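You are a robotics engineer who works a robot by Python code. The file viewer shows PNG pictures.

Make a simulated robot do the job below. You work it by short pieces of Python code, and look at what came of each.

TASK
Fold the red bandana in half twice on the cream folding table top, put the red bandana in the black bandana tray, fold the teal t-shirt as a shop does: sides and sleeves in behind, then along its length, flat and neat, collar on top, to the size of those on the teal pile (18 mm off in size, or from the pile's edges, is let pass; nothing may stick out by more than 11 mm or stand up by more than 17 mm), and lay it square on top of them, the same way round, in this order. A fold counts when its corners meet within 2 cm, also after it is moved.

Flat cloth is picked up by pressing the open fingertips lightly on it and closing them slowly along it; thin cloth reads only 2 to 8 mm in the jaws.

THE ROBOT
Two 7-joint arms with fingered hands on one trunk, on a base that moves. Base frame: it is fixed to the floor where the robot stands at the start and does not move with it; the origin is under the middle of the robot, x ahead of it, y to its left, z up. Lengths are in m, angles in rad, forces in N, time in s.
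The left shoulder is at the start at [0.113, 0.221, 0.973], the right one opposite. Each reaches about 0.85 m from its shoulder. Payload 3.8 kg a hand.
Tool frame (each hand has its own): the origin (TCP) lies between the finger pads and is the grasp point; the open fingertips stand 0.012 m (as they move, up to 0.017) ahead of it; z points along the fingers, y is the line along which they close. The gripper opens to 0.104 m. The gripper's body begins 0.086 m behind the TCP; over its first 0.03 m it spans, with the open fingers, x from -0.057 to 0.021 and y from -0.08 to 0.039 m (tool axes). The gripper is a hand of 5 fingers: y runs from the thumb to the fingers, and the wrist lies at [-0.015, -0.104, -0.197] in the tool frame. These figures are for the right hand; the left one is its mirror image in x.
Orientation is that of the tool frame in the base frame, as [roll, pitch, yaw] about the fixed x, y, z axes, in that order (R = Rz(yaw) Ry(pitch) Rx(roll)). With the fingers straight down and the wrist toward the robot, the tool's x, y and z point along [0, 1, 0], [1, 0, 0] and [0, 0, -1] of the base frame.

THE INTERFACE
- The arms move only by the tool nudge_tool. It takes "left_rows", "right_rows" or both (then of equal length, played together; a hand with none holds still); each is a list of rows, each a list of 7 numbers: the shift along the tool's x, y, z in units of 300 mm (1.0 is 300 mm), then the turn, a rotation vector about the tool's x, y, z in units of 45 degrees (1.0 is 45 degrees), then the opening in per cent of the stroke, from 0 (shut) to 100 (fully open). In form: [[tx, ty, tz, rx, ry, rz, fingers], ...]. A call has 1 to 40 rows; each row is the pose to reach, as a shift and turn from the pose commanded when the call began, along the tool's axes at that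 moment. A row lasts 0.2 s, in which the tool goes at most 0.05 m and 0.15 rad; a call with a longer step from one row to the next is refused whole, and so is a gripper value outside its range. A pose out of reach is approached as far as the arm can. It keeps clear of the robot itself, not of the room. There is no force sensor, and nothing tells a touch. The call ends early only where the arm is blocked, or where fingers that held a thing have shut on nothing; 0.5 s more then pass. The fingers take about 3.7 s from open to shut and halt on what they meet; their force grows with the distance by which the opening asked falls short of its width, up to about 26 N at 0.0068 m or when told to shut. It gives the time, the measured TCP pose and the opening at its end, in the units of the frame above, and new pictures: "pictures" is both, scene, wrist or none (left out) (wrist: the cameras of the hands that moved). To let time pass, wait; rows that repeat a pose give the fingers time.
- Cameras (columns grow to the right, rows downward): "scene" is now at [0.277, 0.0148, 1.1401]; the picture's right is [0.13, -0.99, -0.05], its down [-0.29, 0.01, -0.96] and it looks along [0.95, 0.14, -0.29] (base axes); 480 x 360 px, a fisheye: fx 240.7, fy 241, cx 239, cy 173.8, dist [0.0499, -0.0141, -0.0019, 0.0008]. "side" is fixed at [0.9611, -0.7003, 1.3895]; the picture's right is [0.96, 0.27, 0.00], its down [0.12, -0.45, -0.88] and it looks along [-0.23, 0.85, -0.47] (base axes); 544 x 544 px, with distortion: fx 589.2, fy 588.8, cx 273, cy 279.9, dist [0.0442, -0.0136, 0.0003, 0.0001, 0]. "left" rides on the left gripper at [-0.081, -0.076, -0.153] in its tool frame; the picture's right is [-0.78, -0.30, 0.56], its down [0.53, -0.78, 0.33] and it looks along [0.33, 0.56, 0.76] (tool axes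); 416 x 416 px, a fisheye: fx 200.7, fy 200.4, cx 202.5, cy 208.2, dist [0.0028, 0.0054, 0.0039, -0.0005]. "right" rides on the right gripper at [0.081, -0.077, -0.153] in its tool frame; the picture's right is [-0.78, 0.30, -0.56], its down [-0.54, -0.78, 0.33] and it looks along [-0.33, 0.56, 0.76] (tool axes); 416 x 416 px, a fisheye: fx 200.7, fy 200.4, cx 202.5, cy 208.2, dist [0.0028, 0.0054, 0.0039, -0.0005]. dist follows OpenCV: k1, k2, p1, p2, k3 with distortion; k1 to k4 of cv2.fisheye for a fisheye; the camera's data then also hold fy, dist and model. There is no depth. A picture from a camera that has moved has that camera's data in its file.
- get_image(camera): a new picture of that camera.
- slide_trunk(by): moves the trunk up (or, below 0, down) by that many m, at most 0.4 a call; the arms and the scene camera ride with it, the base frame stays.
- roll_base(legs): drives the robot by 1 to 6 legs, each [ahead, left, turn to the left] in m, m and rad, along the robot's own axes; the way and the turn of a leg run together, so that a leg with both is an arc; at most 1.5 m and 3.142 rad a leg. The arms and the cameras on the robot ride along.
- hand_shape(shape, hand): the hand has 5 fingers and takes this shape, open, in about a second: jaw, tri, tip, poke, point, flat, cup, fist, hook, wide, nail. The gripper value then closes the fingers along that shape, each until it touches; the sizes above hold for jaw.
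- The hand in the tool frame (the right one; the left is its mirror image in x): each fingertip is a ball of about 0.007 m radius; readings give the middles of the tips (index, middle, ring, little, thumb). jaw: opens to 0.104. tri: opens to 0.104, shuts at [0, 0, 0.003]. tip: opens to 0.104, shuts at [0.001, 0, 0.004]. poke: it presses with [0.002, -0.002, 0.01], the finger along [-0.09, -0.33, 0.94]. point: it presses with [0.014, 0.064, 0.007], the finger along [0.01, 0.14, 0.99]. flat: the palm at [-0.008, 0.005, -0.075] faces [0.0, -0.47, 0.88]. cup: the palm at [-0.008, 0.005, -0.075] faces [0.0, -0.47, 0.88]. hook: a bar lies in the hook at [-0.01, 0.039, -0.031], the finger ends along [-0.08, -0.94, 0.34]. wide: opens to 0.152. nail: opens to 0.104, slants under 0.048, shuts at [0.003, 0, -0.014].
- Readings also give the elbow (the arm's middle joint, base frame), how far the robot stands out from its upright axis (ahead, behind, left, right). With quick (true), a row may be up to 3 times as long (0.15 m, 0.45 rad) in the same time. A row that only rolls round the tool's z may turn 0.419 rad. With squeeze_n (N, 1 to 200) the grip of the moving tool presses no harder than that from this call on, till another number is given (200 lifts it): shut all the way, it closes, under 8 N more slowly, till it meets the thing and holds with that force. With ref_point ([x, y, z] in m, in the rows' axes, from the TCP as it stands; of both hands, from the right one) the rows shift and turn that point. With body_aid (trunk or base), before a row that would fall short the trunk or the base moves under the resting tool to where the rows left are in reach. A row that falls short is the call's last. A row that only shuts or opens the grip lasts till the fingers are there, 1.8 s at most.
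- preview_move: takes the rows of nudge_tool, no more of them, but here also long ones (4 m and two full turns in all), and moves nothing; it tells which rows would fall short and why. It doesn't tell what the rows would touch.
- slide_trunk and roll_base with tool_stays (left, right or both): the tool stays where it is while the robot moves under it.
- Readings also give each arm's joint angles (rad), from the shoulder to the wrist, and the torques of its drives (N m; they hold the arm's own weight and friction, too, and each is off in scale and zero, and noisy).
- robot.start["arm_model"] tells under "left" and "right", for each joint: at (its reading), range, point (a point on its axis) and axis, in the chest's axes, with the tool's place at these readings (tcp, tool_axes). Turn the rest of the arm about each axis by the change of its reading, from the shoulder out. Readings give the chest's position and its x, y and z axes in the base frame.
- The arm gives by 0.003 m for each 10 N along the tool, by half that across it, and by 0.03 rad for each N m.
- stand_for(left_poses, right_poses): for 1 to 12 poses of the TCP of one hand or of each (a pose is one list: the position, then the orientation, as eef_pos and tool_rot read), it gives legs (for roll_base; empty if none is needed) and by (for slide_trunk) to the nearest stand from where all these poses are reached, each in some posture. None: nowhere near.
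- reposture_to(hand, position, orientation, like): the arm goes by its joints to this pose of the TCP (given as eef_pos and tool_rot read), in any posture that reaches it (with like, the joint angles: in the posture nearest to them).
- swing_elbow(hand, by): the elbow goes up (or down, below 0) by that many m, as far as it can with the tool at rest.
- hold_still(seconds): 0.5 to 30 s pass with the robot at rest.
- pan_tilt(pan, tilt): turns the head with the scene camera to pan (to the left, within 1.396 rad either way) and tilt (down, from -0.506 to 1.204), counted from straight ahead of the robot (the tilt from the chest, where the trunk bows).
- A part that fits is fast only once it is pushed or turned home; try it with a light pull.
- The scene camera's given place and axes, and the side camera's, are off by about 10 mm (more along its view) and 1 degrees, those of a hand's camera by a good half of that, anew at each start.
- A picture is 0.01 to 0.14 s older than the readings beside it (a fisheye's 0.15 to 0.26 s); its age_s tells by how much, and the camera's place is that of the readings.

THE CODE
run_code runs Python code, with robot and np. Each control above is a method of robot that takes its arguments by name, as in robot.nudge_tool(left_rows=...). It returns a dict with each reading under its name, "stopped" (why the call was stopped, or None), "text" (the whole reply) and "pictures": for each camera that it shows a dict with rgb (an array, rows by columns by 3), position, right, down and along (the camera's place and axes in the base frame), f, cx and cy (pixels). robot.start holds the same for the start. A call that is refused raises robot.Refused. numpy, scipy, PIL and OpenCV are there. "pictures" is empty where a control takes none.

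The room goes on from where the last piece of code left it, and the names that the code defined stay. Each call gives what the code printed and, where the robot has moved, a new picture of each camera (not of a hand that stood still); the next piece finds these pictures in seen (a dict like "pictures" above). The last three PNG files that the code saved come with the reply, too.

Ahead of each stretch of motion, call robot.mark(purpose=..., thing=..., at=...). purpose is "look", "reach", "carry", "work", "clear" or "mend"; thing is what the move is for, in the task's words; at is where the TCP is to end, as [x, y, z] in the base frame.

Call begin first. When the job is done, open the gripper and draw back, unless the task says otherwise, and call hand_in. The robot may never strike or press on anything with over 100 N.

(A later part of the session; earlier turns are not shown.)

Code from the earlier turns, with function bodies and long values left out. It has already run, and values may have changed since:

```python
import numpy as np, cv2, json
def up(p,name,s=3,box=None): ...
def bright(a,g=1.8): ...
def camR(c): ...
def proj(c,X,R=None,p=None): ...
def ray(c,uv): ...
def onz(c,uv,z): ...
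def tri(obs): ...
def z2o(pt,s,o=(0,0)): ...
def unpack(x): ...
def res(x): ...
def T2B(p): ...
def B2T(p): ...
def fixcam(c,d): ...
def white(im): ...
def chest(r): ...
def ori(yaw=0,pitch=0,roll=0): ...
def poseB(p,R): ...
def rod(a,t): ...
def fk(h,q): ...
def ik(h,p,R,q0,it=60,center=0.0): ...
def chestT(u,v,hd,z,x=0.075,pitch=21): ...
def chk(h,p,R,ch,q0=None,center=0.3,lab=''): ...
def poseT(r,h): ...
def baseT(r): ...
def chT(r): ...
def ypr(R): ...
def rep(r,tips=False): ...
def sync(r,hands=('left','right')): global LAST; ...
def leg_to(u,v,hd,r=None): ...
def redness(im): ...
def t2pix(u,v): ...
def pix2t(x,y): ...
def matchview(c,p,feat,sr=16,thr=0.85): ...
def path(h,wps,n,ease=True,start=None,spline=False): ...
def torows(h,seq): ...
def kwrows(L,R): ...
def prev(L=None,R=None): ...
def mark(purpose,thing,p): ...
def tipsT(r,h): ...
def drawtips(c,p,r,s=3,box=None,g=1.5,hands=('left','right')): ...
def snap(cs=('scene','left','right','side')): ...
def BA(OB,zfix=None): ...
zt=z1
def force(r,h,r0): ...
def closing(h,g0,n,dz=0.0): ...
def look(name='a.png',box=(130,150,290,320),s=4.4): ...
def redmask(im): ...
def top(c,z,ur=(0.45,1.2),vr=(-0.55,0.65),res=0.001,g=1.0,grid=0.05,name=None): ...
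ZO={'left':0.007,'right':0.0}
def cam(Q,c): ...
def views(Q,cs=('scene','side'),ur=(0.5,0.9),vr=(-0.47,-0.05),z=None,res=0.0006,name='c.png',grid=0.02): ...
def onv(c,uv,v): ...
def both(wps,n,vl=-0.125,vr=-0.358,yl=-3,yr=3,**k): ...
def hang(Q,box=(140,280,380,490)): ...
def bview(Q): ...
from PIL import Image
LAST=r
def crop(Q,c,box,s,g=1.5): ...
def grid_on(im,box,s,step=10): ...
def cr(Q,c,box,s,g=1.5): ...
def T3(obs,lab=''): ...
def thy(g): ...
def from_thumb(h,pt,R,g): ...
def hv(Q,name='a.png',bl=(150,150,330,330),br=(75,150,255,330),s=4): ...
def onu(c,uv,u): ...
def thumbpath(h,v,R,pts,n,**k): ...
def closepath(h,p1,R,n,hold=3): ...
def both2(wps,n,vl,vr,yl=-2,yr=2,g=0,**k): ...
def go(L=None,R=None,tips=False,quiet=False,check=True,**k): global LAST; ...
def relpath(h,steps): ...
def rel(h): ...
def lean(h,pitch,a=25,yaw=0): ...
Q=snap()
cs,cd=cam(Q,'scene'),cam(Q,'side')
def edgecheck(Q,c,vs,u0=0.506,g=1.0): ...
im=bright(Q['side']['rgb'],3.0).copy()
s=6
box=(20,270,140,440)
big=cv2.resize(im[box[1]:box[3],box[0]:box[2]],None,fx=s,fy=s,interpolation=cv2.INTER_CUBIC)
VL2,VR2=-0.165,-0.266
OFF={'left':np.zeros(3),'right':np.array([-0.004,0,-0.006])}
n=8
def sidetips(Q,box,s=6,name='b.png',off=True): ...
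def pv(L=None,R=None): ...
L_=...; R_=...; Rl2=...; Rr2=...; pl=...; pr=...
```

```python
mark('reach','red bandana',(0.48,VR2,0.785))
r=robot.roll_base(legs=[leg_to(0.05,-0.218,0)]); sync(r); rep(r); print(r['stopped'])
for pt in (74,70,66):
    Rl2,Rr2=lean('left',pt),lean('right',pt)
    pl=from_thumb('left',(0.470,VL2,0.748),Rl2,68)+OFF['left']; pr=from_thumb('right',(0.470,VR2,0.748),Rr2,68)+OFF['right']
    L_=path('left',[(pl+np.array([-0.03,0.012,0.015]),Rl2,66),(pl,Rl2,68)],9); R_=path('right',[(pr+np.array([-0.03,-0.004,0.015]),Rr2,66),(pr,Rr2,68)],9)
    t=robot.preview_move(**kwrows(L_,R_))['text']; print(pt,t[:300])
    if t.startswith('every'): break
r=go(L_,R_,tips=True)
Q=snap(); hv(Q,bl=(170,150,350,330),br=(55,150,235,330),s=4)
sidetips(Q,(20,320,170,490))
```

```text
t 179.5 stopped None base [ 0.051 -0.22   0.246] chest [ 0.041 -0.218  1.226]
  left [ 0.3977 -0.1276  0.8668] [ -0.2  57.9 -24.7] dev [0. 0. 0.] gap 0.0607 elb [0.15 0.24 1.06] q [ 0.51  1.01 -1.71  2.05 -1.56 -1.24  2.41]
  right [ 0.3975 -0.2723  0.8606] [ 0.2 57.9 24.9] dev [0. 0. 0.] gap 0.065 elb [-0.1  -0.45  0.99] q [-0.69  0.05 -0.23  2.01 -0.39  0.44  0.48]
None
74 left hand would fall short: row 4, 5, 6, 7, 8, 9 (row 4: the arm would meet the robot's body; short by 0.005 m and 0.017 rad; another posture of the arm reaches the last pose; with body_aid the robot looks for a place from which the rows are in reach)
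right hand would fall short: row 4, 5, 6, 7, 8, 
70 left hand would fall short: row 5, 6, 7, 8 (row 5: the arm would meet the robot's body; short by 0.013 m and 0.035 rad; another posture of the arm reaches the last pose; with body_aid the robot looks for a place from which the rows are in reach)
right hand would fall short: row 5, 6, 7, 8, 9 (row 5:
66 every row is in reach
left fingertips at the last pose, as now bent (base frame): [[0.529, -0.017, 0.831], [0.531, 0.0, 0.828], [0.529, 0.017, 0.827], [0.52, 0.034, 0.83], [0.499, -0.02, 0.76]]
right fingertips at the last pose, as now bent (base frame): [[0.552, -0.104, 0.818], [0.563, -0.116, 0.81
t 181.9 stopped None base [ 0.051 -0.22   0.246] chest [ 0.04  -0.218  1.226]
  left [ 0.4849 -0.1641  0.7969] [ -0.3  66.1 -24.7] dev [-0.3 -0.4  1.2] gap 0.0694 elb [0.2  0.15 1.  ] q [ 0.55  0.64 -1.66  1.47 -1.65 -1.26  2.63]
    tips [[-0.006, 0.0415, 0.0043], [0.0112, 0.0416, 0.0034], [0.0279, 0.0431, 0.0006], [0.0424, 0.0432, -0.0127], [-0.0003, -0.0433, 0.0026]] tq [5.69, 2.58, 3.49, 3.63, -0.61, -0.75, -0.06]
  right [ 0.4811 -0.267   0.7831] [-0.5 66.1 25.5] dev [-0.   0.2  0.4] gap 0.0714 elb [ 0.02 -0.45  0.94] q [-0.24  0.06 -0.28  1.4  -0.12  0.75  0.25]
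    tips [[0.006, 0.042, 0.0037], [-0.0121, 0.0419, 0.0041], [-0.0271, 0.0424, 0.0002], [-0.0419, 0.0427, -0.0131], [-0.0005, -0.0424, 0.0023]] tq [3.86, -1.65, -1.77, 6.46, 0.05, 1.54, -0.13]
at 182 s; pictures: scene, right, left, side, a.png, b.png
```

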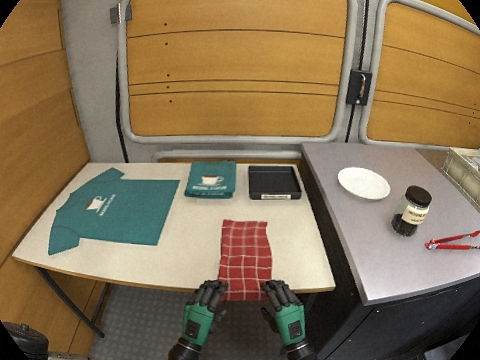

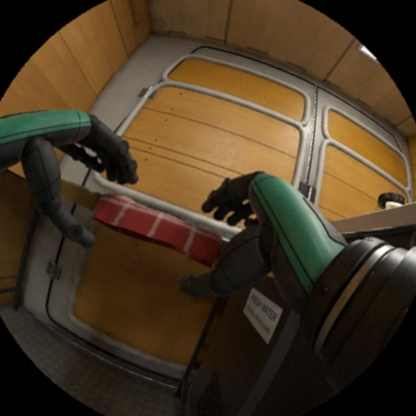

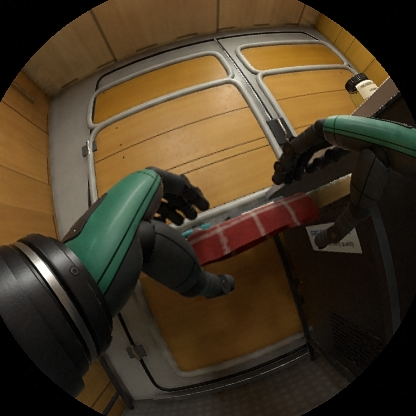

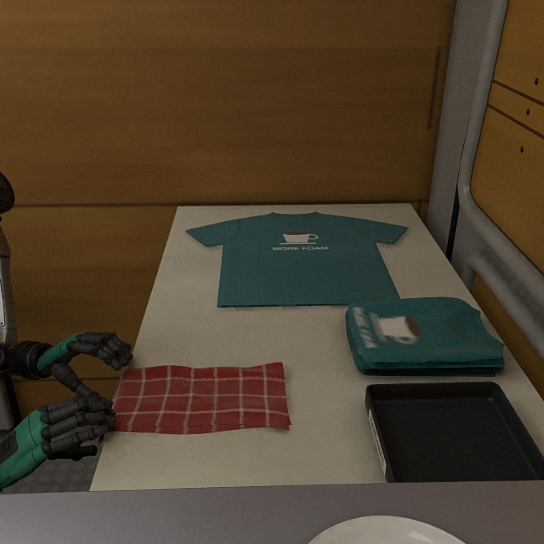

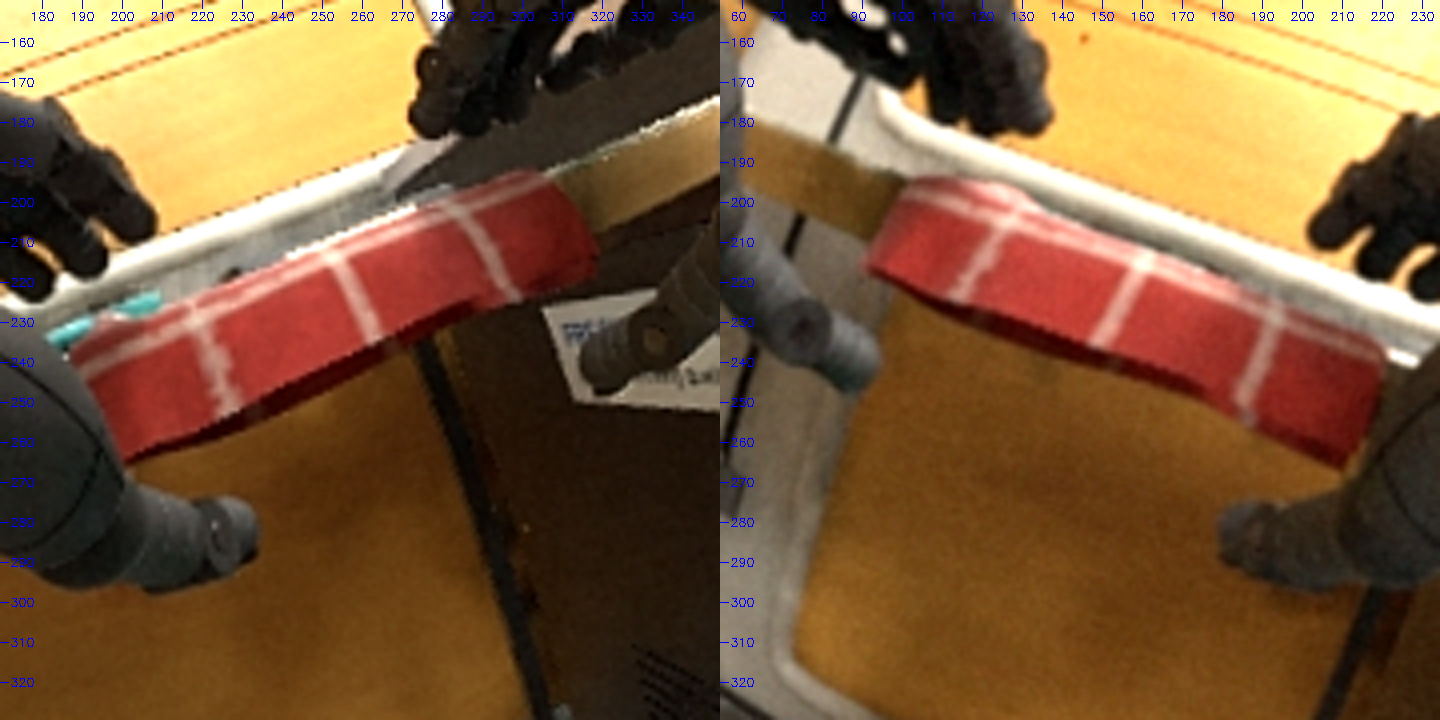

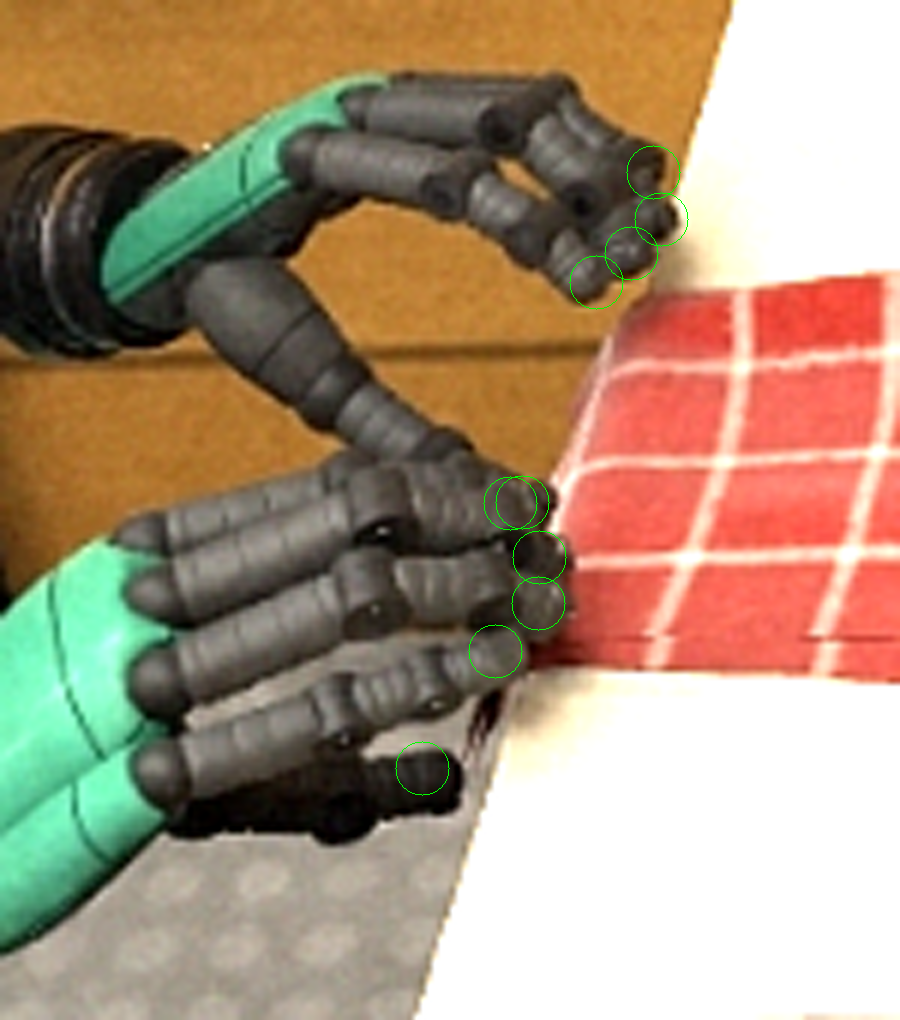

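```python
OFF['right']=np.array([-0.006,0,-0.0035])
def thumbpath(h,v,R,pts,n,**k):
    return path(h,[(from_thumb(h,(u,v,z),R,g)+OFF[h],R,g) for u,z,g in pts],n,**k)
n=13
P=[(0.493,0.749,68),(0.4985,0.755,64),(0.497,0.766,54),(0.490,0.777,44),(0.486,0.787,36)]
L_=thumbpath('left',VL2,Rl2,P,n,ease=False); R_=thumbpath('right',VR2,Rr2,P,n,ease=False)
r=go(L_,R_,tips=True)
Q=snap(); hv(Q,bl=(170,170,350,320),br=(55,170,235,320),s=4)
sidetips(Q,(20,320,170,490))
```

```text
t 184.9 stopped None base [ 0.051 -0.22   0.246] chest [ 0.041 -0.218  1.226]
  left [ 0.4938 -0.1639  0.8199] [ -0.4  66.  -24.6] dev [-0.5 -0.2  0.4] gap 0.0349 elb [0.2  0.17 1.01] q [ 0.57  0.69 -1.63  1.56 -1.63 -1.22  2.59]
    tips [[-0.0062, 0.0221, 0.003], [0.0113, 0.0254, 0.0037], [0.0283, 0.0233, -0.0002], [0.0427, 0.0253, -0.0126], [0.0001, -0.02, 0.0015]] tq [6.15, 1.95, 3.62, 3.42, -0.76, -0.84, 0.04]
  right [ 0.4876 -0.2672  0.8092] [-0.6 66.  25.5] dev [-0.8  0.   0.2] gap 0.0372 elb [ 0.01 -0.45  0.94] q [-0.27  0.07 -0.28  1.52 -0.12  0.66  0.26]
    tips [[0.0058, 0.0249, 0.0037], [-0.0108, 0.0265, 0.0041], [-0.0281, 0.0261, 0.0006], [-0.0425, 0.0271, -0.0117], [-0.0002, -0.0255, 0.003]] tq [4.12, -0.57, -1.56, 6.59, 0.17, 1.71, -0.1]
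at 185 s; pictures: scene, right, left, side, a.png, b.png
```

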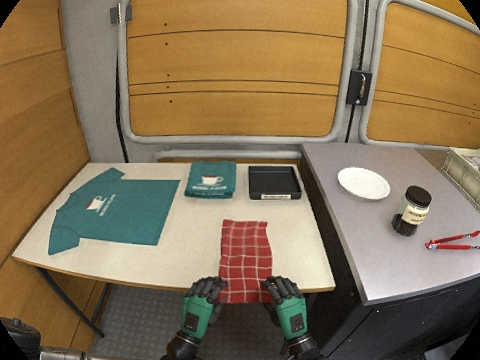

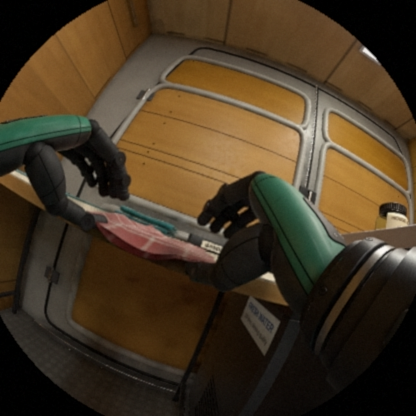

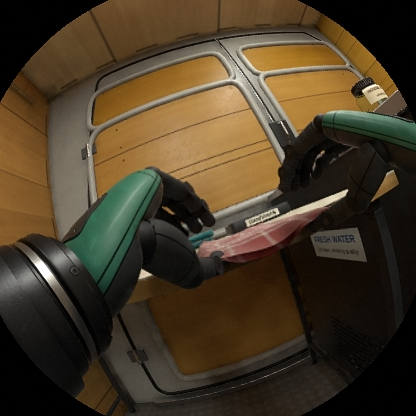

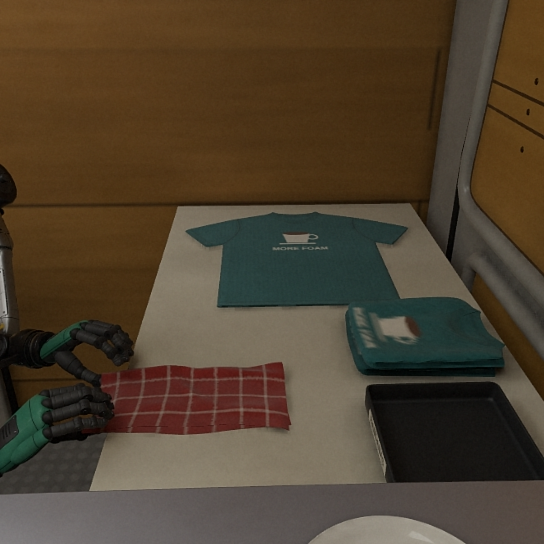

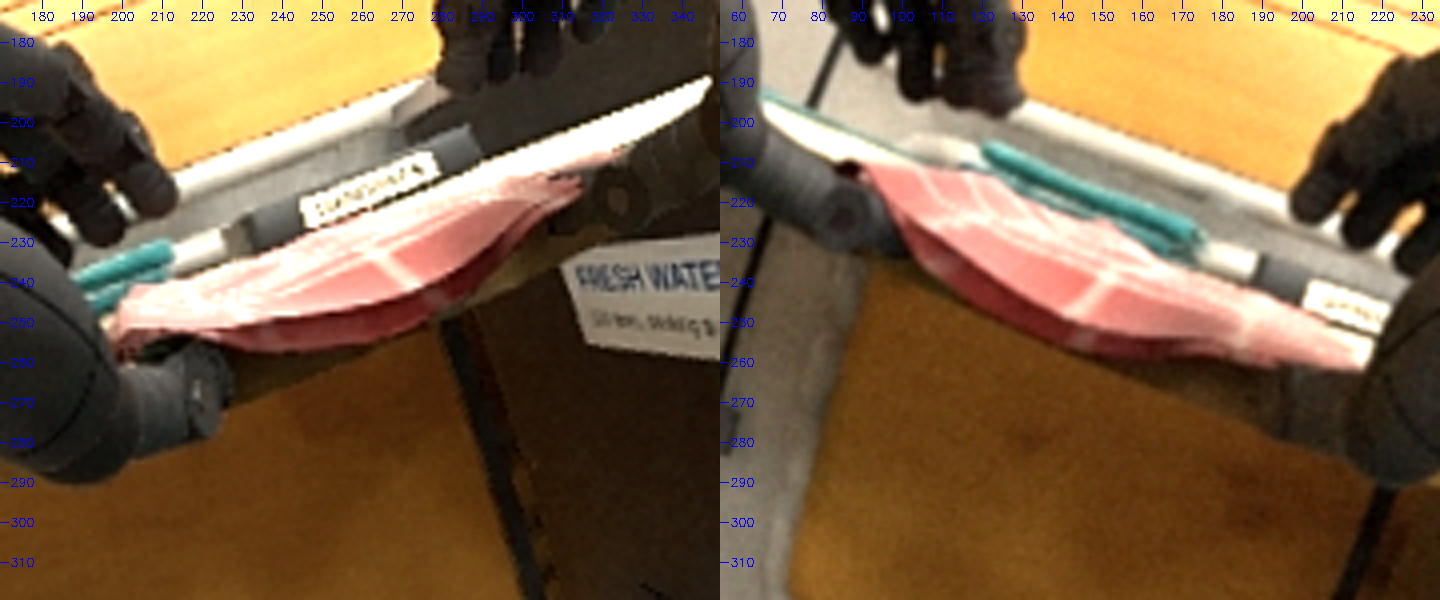

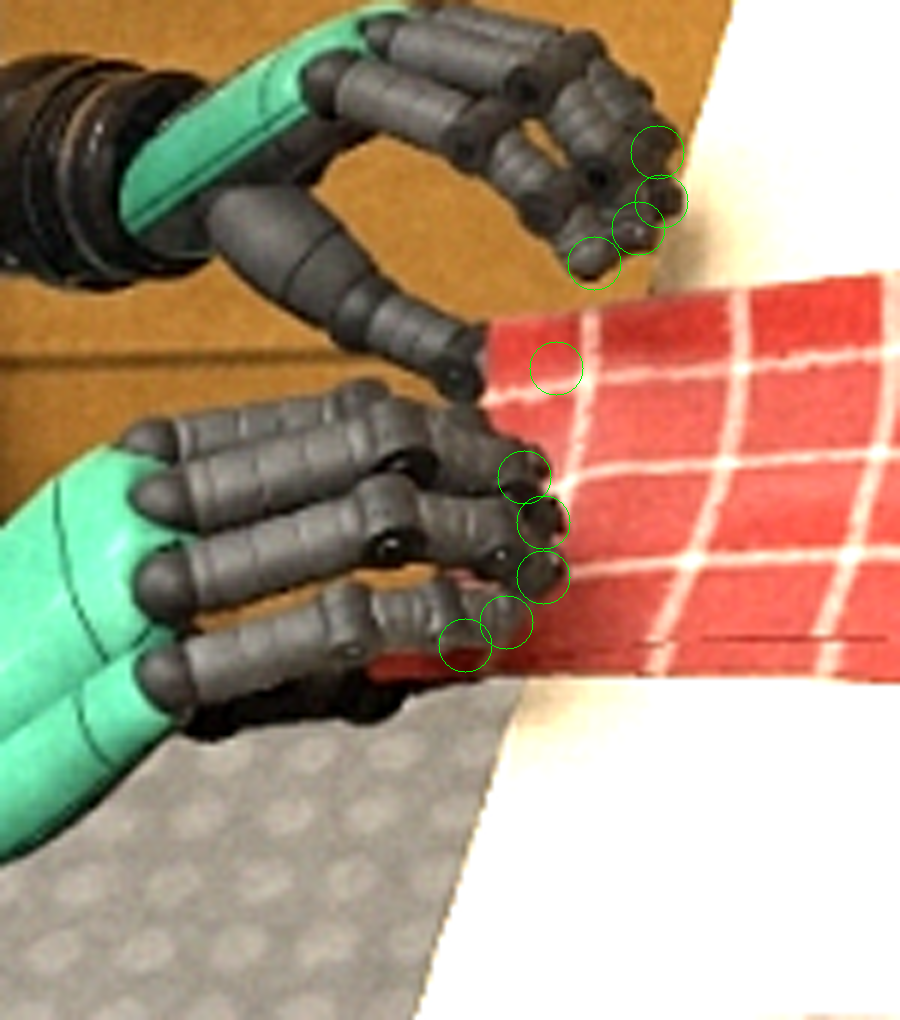

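```python
L_=closepath('left',from_thumb('left',(0.485,VL2,0.794),Rl2,0)+OFF['left'],Rl2,8,2)
R_=closepath('right',from_thumb('right',(0.485,VR2,0.794),Rr2,0)+OFF['right'],Rr2,8,2)
r=go(L_,R_,tips=True,squeeze_n=18)
Q=snap(); hv(Q,bl=(170,170,350,320),br=(55,170,235,320),s=4)
sidetips(Q,(20,320,170,490))
views(Q,cs=('scene','side'),ur=(0.44,0.82),vr=(-0.36,-0.08),res=0.0006)
```

```text
t 187.8 stopped None base [ 0.051 -0.22   0.246] chest [ 0.04  -0.218  1.226]
  left [ 0.4849 -0.1637  0.8096] [ -0.5  66.1 -24.5] dev [-0.9  0.   0.2] gap 0.0 elb [0.19 0.16 1.  ] q [ 0.55  0.67 -1.64  1.53 -1.65 -1.24  2.6 ]
    tips [[-0.0091, 0.0041, 0.0039], [0.0124, 0.0001, 0.0046], [0.0278, -0.0009, 0.0008], [0.043, 0.0014, -0.0123], [0.0007, -0.008, 0.0027]] tq [6.01, 2.29, 3.63, 3.35, -0.55, -0.82, -0.03]
  right [ 0.4794 -0.2672  0.7996] [-0.5 66.  25.5] dev [-0.4  0.   0.7] gap 0.0 elb [ 0.01 -0.45  0.94] q [-0.28  0.07 -0.28  1.48 -0.11  0.7   0.25]
    tips [[0.0035, 0.0056, 0.0036], [-0.0107, 0.0071, 0.0049], [-0.0284, 0.0002, 0.0], [-0.0431, 0.0017, -0.0115], [-0.0008, -0.0083, 0.0052]] tq [4.52, -1.31, -1.5, 6.33, 0.19, 1.59, -0.04]
at 188 s; pictures: scene, right, left, side, a.png, b.png, c.png
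```

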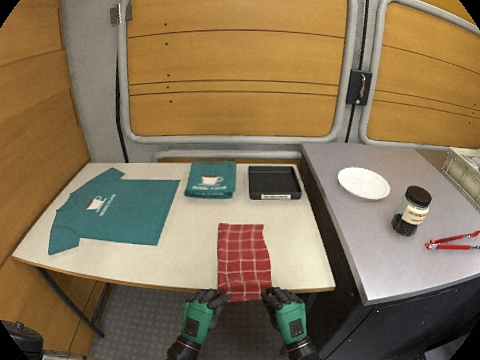

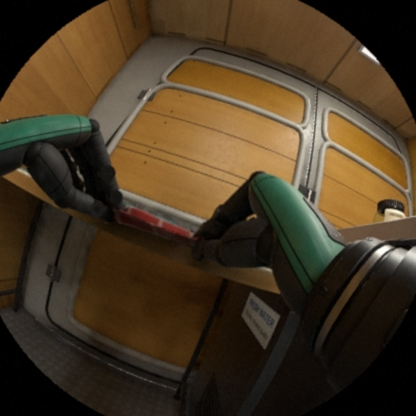

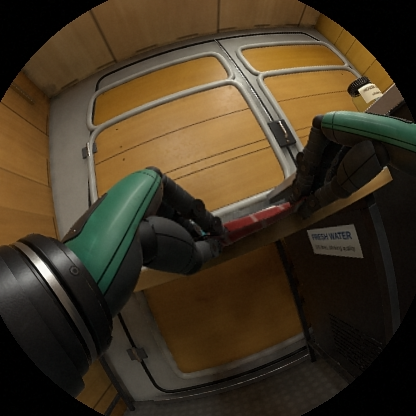

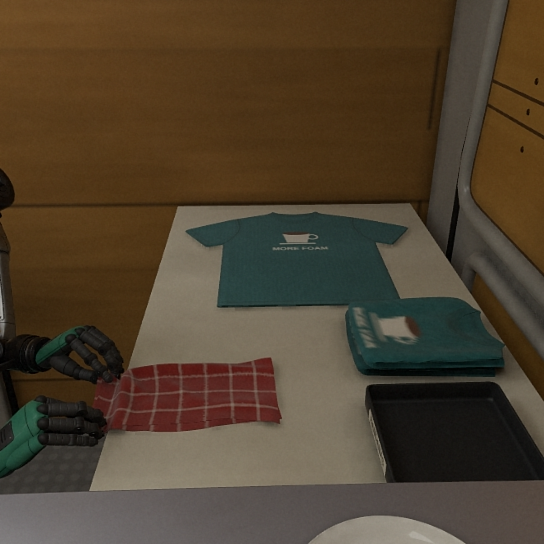

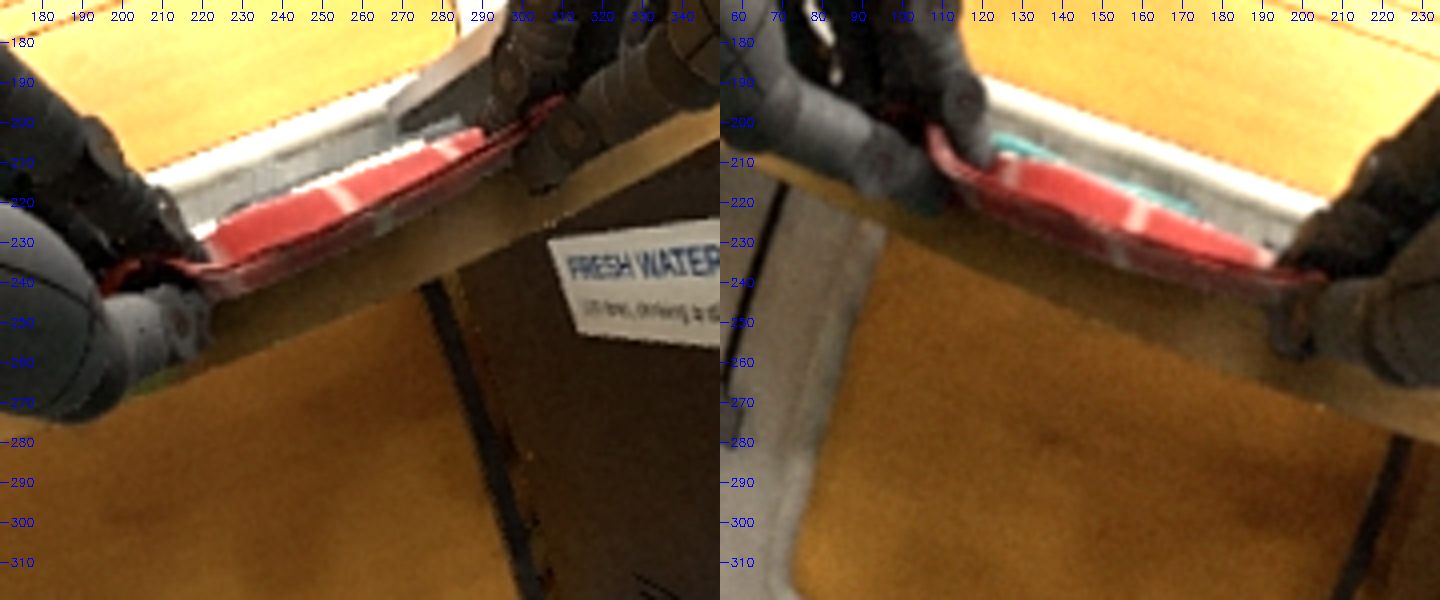

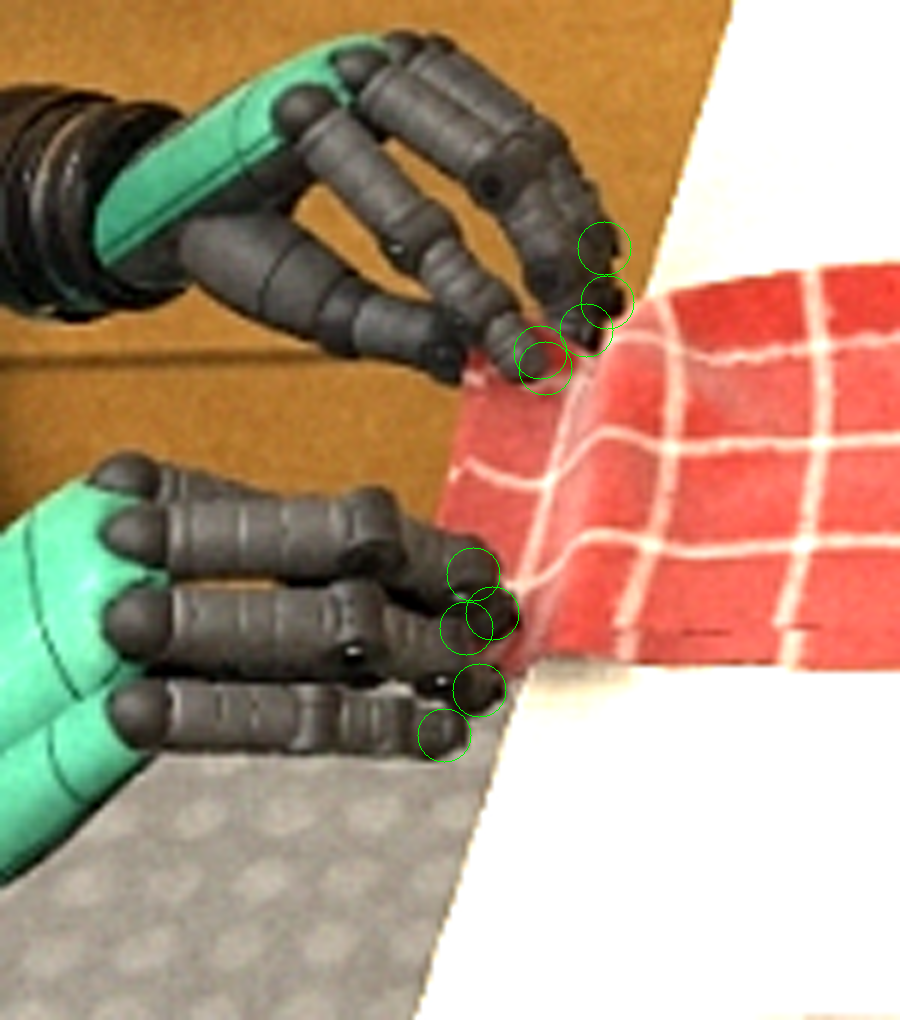

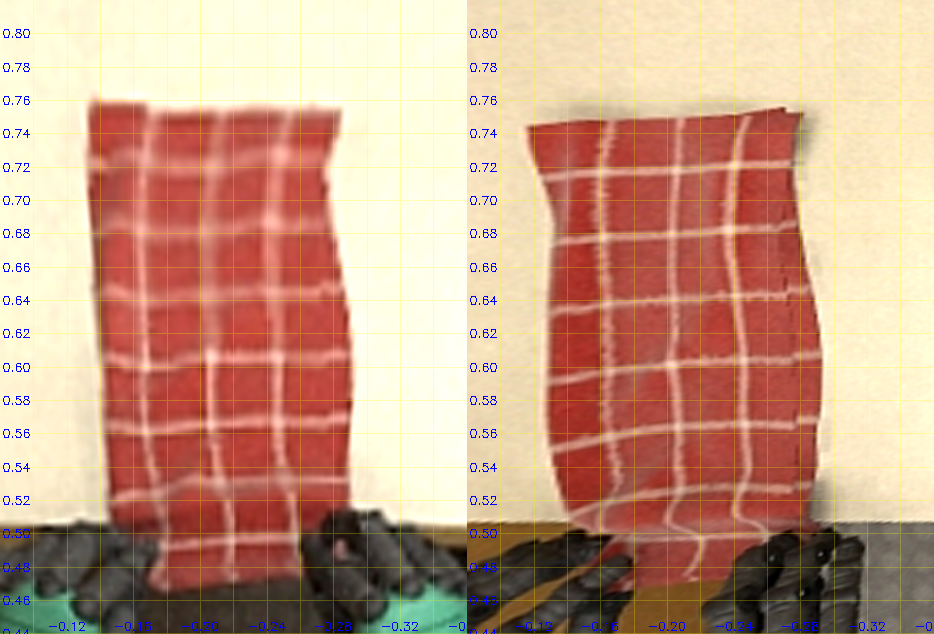

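```python
mark('work','red bandana',(0.735,-0.256,0.83))
def fold2(W,n,**k):
    L=path('left',[(np.array((u-0.006*s,VL2+0.010*s,z+ZO['left']))+OFF['left'],lean('left',pt,25,2*s),0) for u,z,pt,s in W],n,**k)
    R=path('right',[(np.array((u+0.006*s,VR2+0.010*s,z))+OFF['right'],lean('right',pt,25,2*s),0) for u,z,pt,s in W],n,**k)
    return L,R
W=[(0.495,0.845,55,0.05),(0.545,0.898,35,0.25),(0.61,0.915,15,0.5),(0.67,0.897,4,0.75)]
L_,R_=fold2(W+[(0.715,0.858,0,0.95),(0.732,0.83,-2,1)],22); pv(L_,R_)
L_,R_=fold2(W,15)
r=go(L_,R_,tips=True)
Q=snap()
up(bright(Q['side']['rgb'],2.6),'b.png',4,(70,260,340,480))
Image.fromarray(np.hstack([cv2.resize(bright(Q[c]['rgb'],1.5),None,fx=2,fy=2,interpolation=cv2.INTER_CUBIC) for c in ('left','right')])).save('a.png')
```

```text
every row is in reach
t 191.9 stopped None base [ 0.051 -0.22   0.246] chest [ 0.041 -0.218  1.226]
  left [ 0.6649 -0.1586  0.9054] [  1.2   4.2 -25.2] dev [-0.6 -1.1  1.4] gap 0.0 elb [0.32 0.16 1.15] q [ 1.34  0.66 -1.6   1.5   0.83 -0.62  1.33]
    tips [[-0.0106, 0.0059, 0.0048], [0.01, 0.0003, 0.004], [0.0278, -0.0009, 0.0008], [0.043, 0.0014, -0.0123], [-0.0021, -0.0027, 0.0018]] tq [12.0, 2.25, 7.13, 0.83, -0.55, 0.2, -0.02]
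  right [ 0.6678 -0.2579  0.8944] [ 1.4  4.  25.3] dev [-0.7  0.6  0.9] gap 0.0 elb [ 0.26 -0.49  0.99] q [ 0.63  0.2  -0.47  1.43  0.48 -1.03  0.54]
    tips [[0.0035, 0.0056, 0.0036], [-0.0111, 0.0058, 0.0059], [-0.0284, 0.0002, 0.0], [-0.0431, 0.0017, -0.0115], [-0.0008, -0.0083, 0.0052]] tq [16.26, 2.09, 4.45, 6.09, -0.23, 1.32, -0.13]
at 192 s; pictures: scene, right, left, side, b.png, a.png
```

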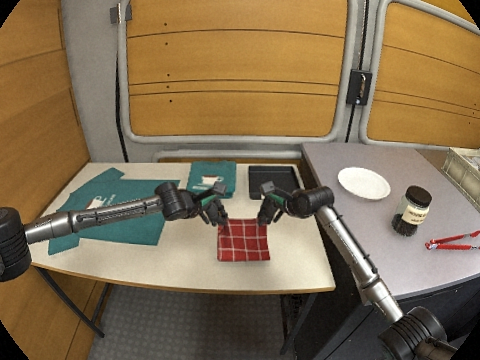

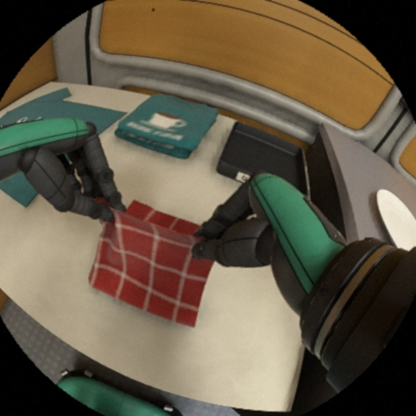

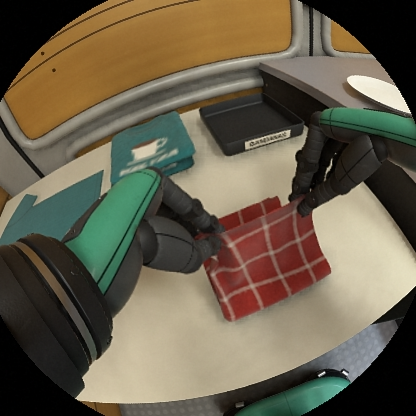

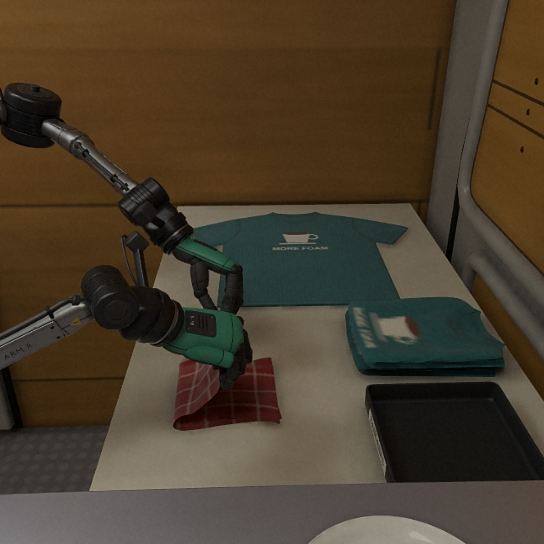

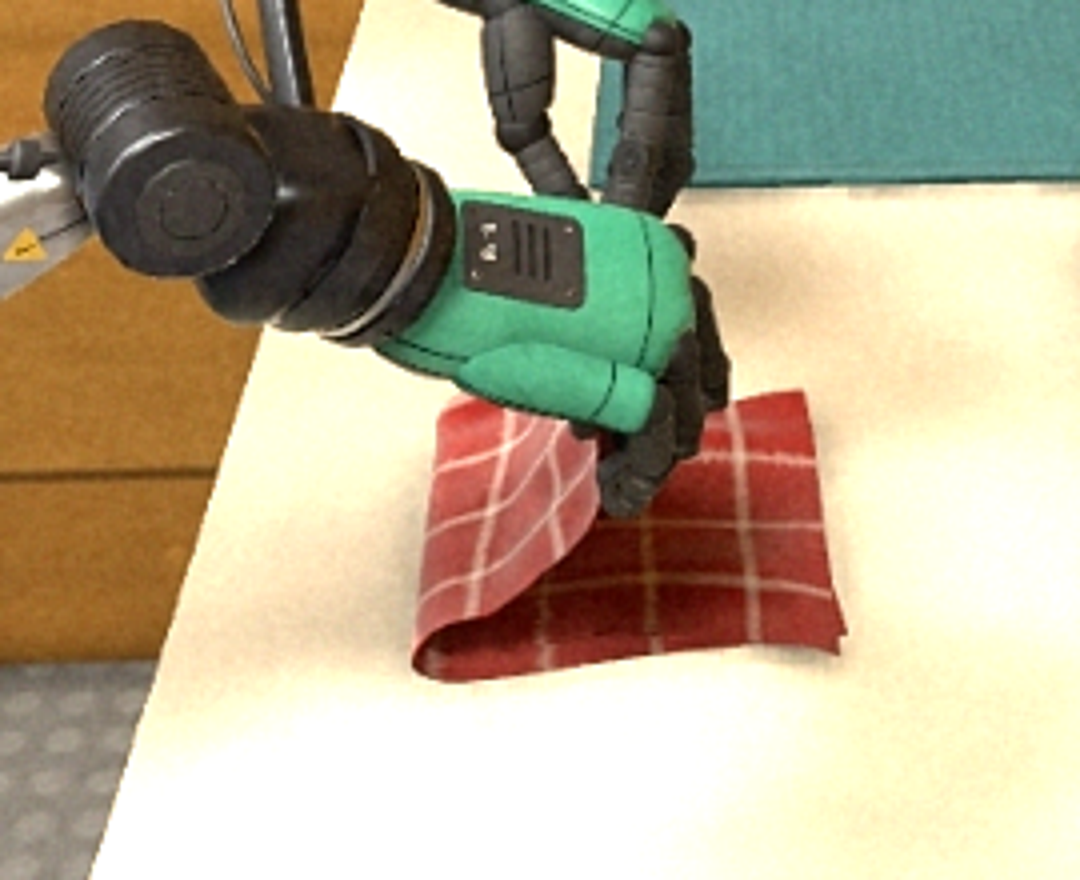

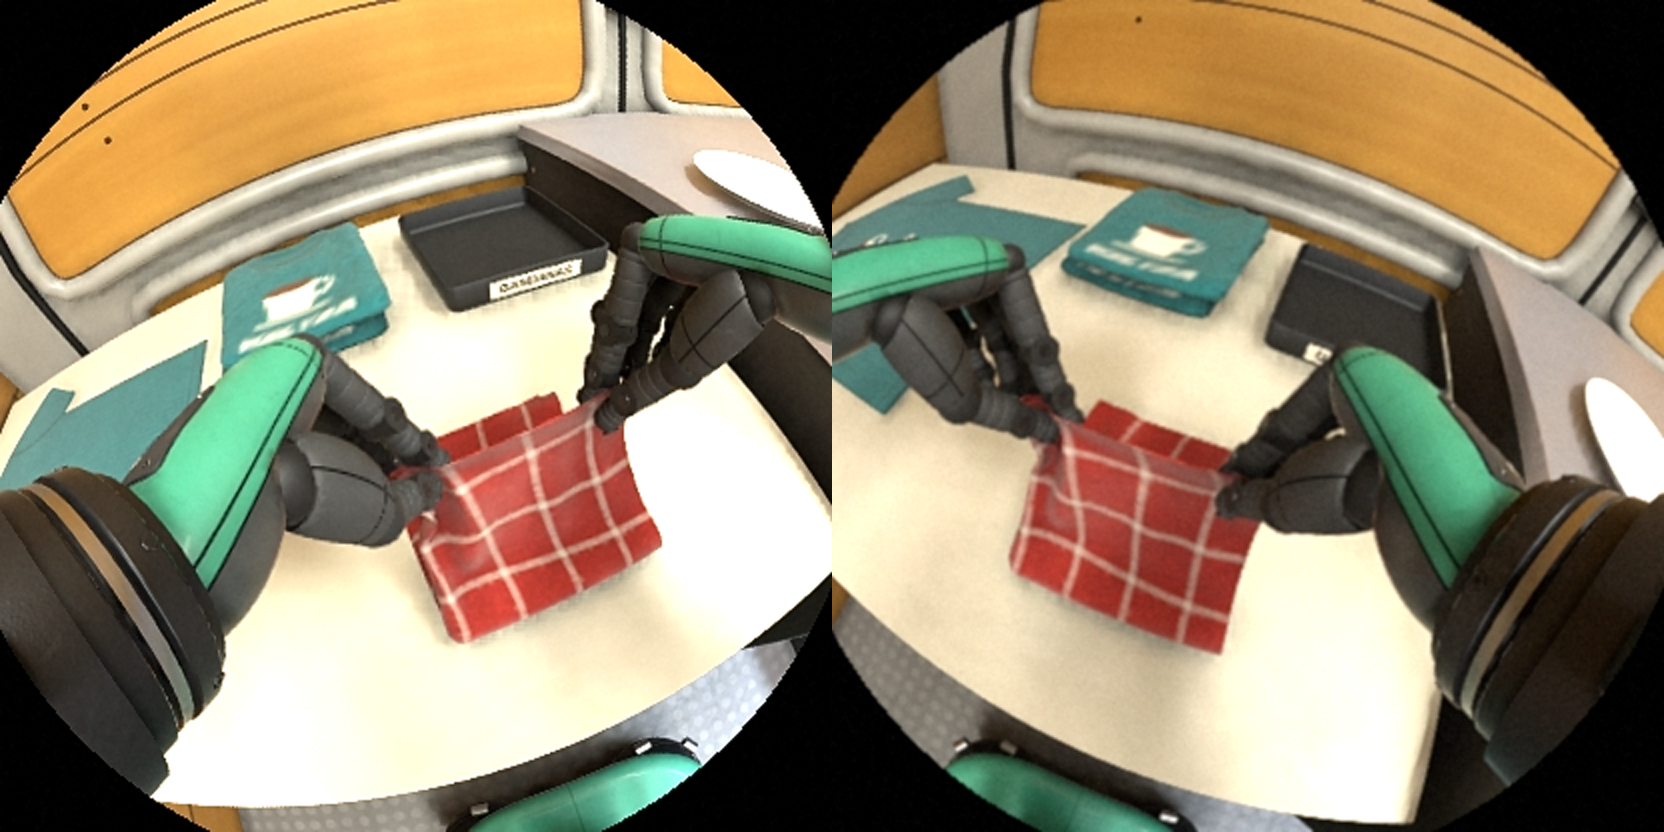

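```python
L_,R_=fold2([(0.708,0.862,0,0.95),(0.722,0.831,-2,1)],7)
r=go(L_,R_,tips=True)
Q=snap()
up(bright(Q['side']['rgb'],2.6),'b.png',6,(150,310,320,460))
views(Q,cs=('left','right','side'),ur=(0.56,0.80),vr=(-0.34,-0.08),res=0.0005,z=zt+0.008)
```

```text
t 193.9 stopped None base [ 0.051 -0.22   0.246] chest [ 0.041 -0.218  1.226]
  left [ 0.7158 -0.1572  0.8383] [  1.8  -2.1 -25.3] dev [-0.2 -2.2  0.3] gap 0.0 elb [0.34 0.09 1.13] q [ 1.29  0.4  -1.61  0.97  1.26 -0.52  0.88]
    tips [[-0.0106, 0.0059, 0.0048], [0.01, 0.0003, 0.004], [0.0278, -0.0009, 0.0008], [0.043, 0.0014, -0.0123], [-0.0013, -0.0037, 0.0021]] tq [13.41, 2.85, 5.25, -0.15, -0.43, 0.36, -0.11]
  right [ 0.7211 -0.2553  0.8282] [ 2.3 -1.9 25.1] dev [-0.9  0.7  0.7] gap 0.0 elb [ 0.31 -0.45  1.05] q [ 0.91  0.1  -0.61  0.8   0.71 -0.81  0.37]
    tips [[0.0024, 0.0062, 0.005], [-0.011, 0.0065, 0.0057], [-0.0284, 0.0002, 0.0], [-0.0431, 0.0017, -0.0115], [-0.002, -0.0071, 0.0053]] tq [19.43, 2.78, 3.23, 5.27, -0.34, 1.28, -0.17]
at 194 s; pictures: scene, right, left, side, b.png, c.png
```

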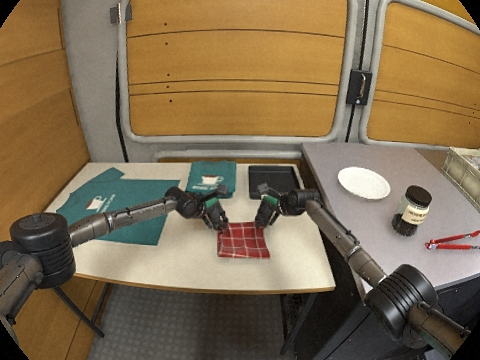

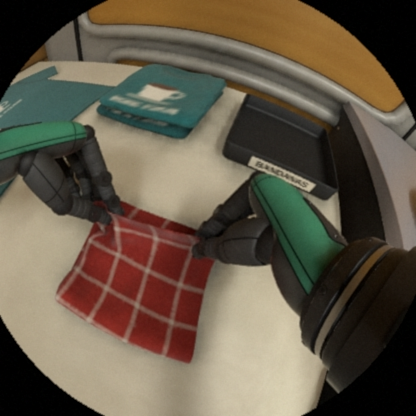

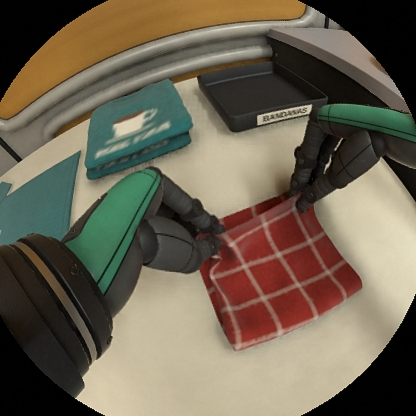

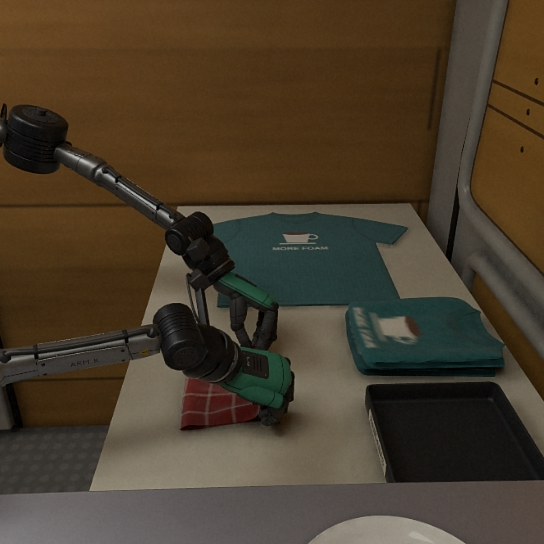

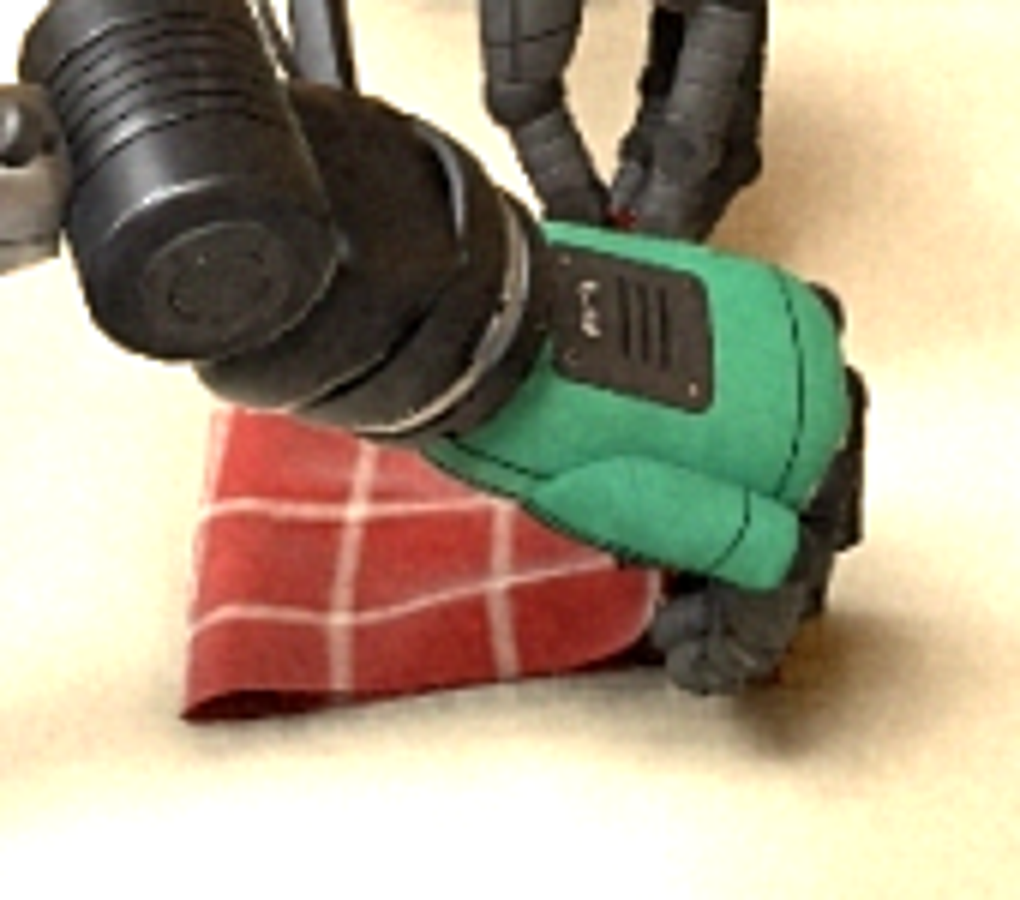

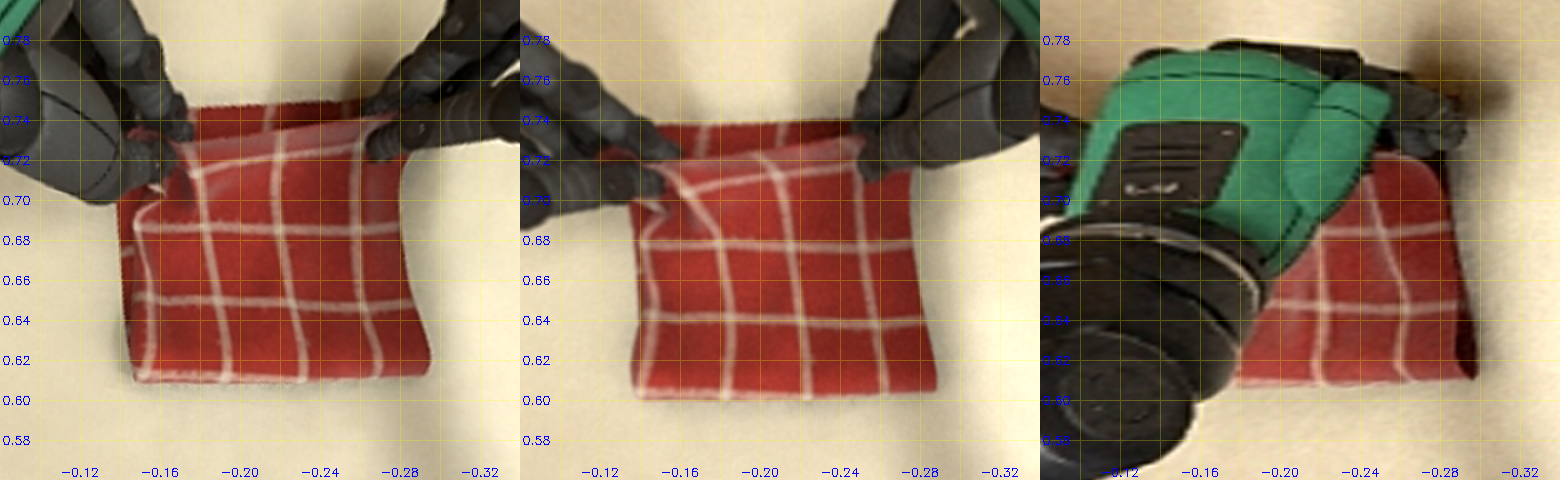

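```python
mark('clear','red bandana',(0.715,-0.275,0.895))
def rel2(h,sv):
    P=relpath(h,[(6,(0.007,0,0.002),None,45),(3,(0.008,sv*0.004,0.025),None,50),(4,(-0.012,sv*0.03,0.075),lean(h,4,20,2),55)])
    for i in range(6): P[i][2]=45.0
    return P
r=go(rel2('left',1),rel2('right',-1),tips=True)
Q=snap()
up(bright(Q['side']['rgb'],2.6),'b.png',6,(150,310,320,460))
views(Q,cs=('left','right','side'),ur=(0.56,0.80),vr=(-0.34,-0.08),res=0.0005,z=zt+0.008)
```

```text
t 197.1 stopped None base [ 0.051 -0.22   0.246] chest [ 0.041 -0.218  1.225]
  left [ 0.7035 -0.1258  0.9145] [  2.1   4.  -20.1] dev [-0.5 -0.8  1.5] gap 0.0563 elb [0.33 0.15 1.17] q [ 1.43  0.61 -1.65  1.34  0.98 -0.64  1.17]
    tips [[-0.0061, 0.036, 0.0041], [0.0111, 0.0355, 0.0042], [0.0269, 0.0359, 0.0003], [0.043, 0.0385, -0.0124], [0.0004, -0.0359, 0.0032]] tq [12.76, -0.01, 7.34, 0.39, -0.24, 0.71, -0.06]
  right [ 0.7096 -0.2866  0.9033] [ 2.   4.  20.1] dev [-0.4 -0.6  0.8] gap 0.0565 elb [ 0.3  -0.5   1.03] q [ 0.83  0.27 -0.6   1.24  0.58 -0.99  0.53]
    tips [[0.0058, 0.0348, 0.0034], [-0.011, 0.0367, 0.0048], [-0.0281, 0.0356, -0.0002], [-0.0427, 0.0379, -0.0129], [-0.0005, -0.0361, 0.003]] tq [17.92, 0.13, 4.32, 5.65, 0.1, 1.38, -0.09]
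at 197 s; pictures: scene, right, left, side, b.png, c.png
```

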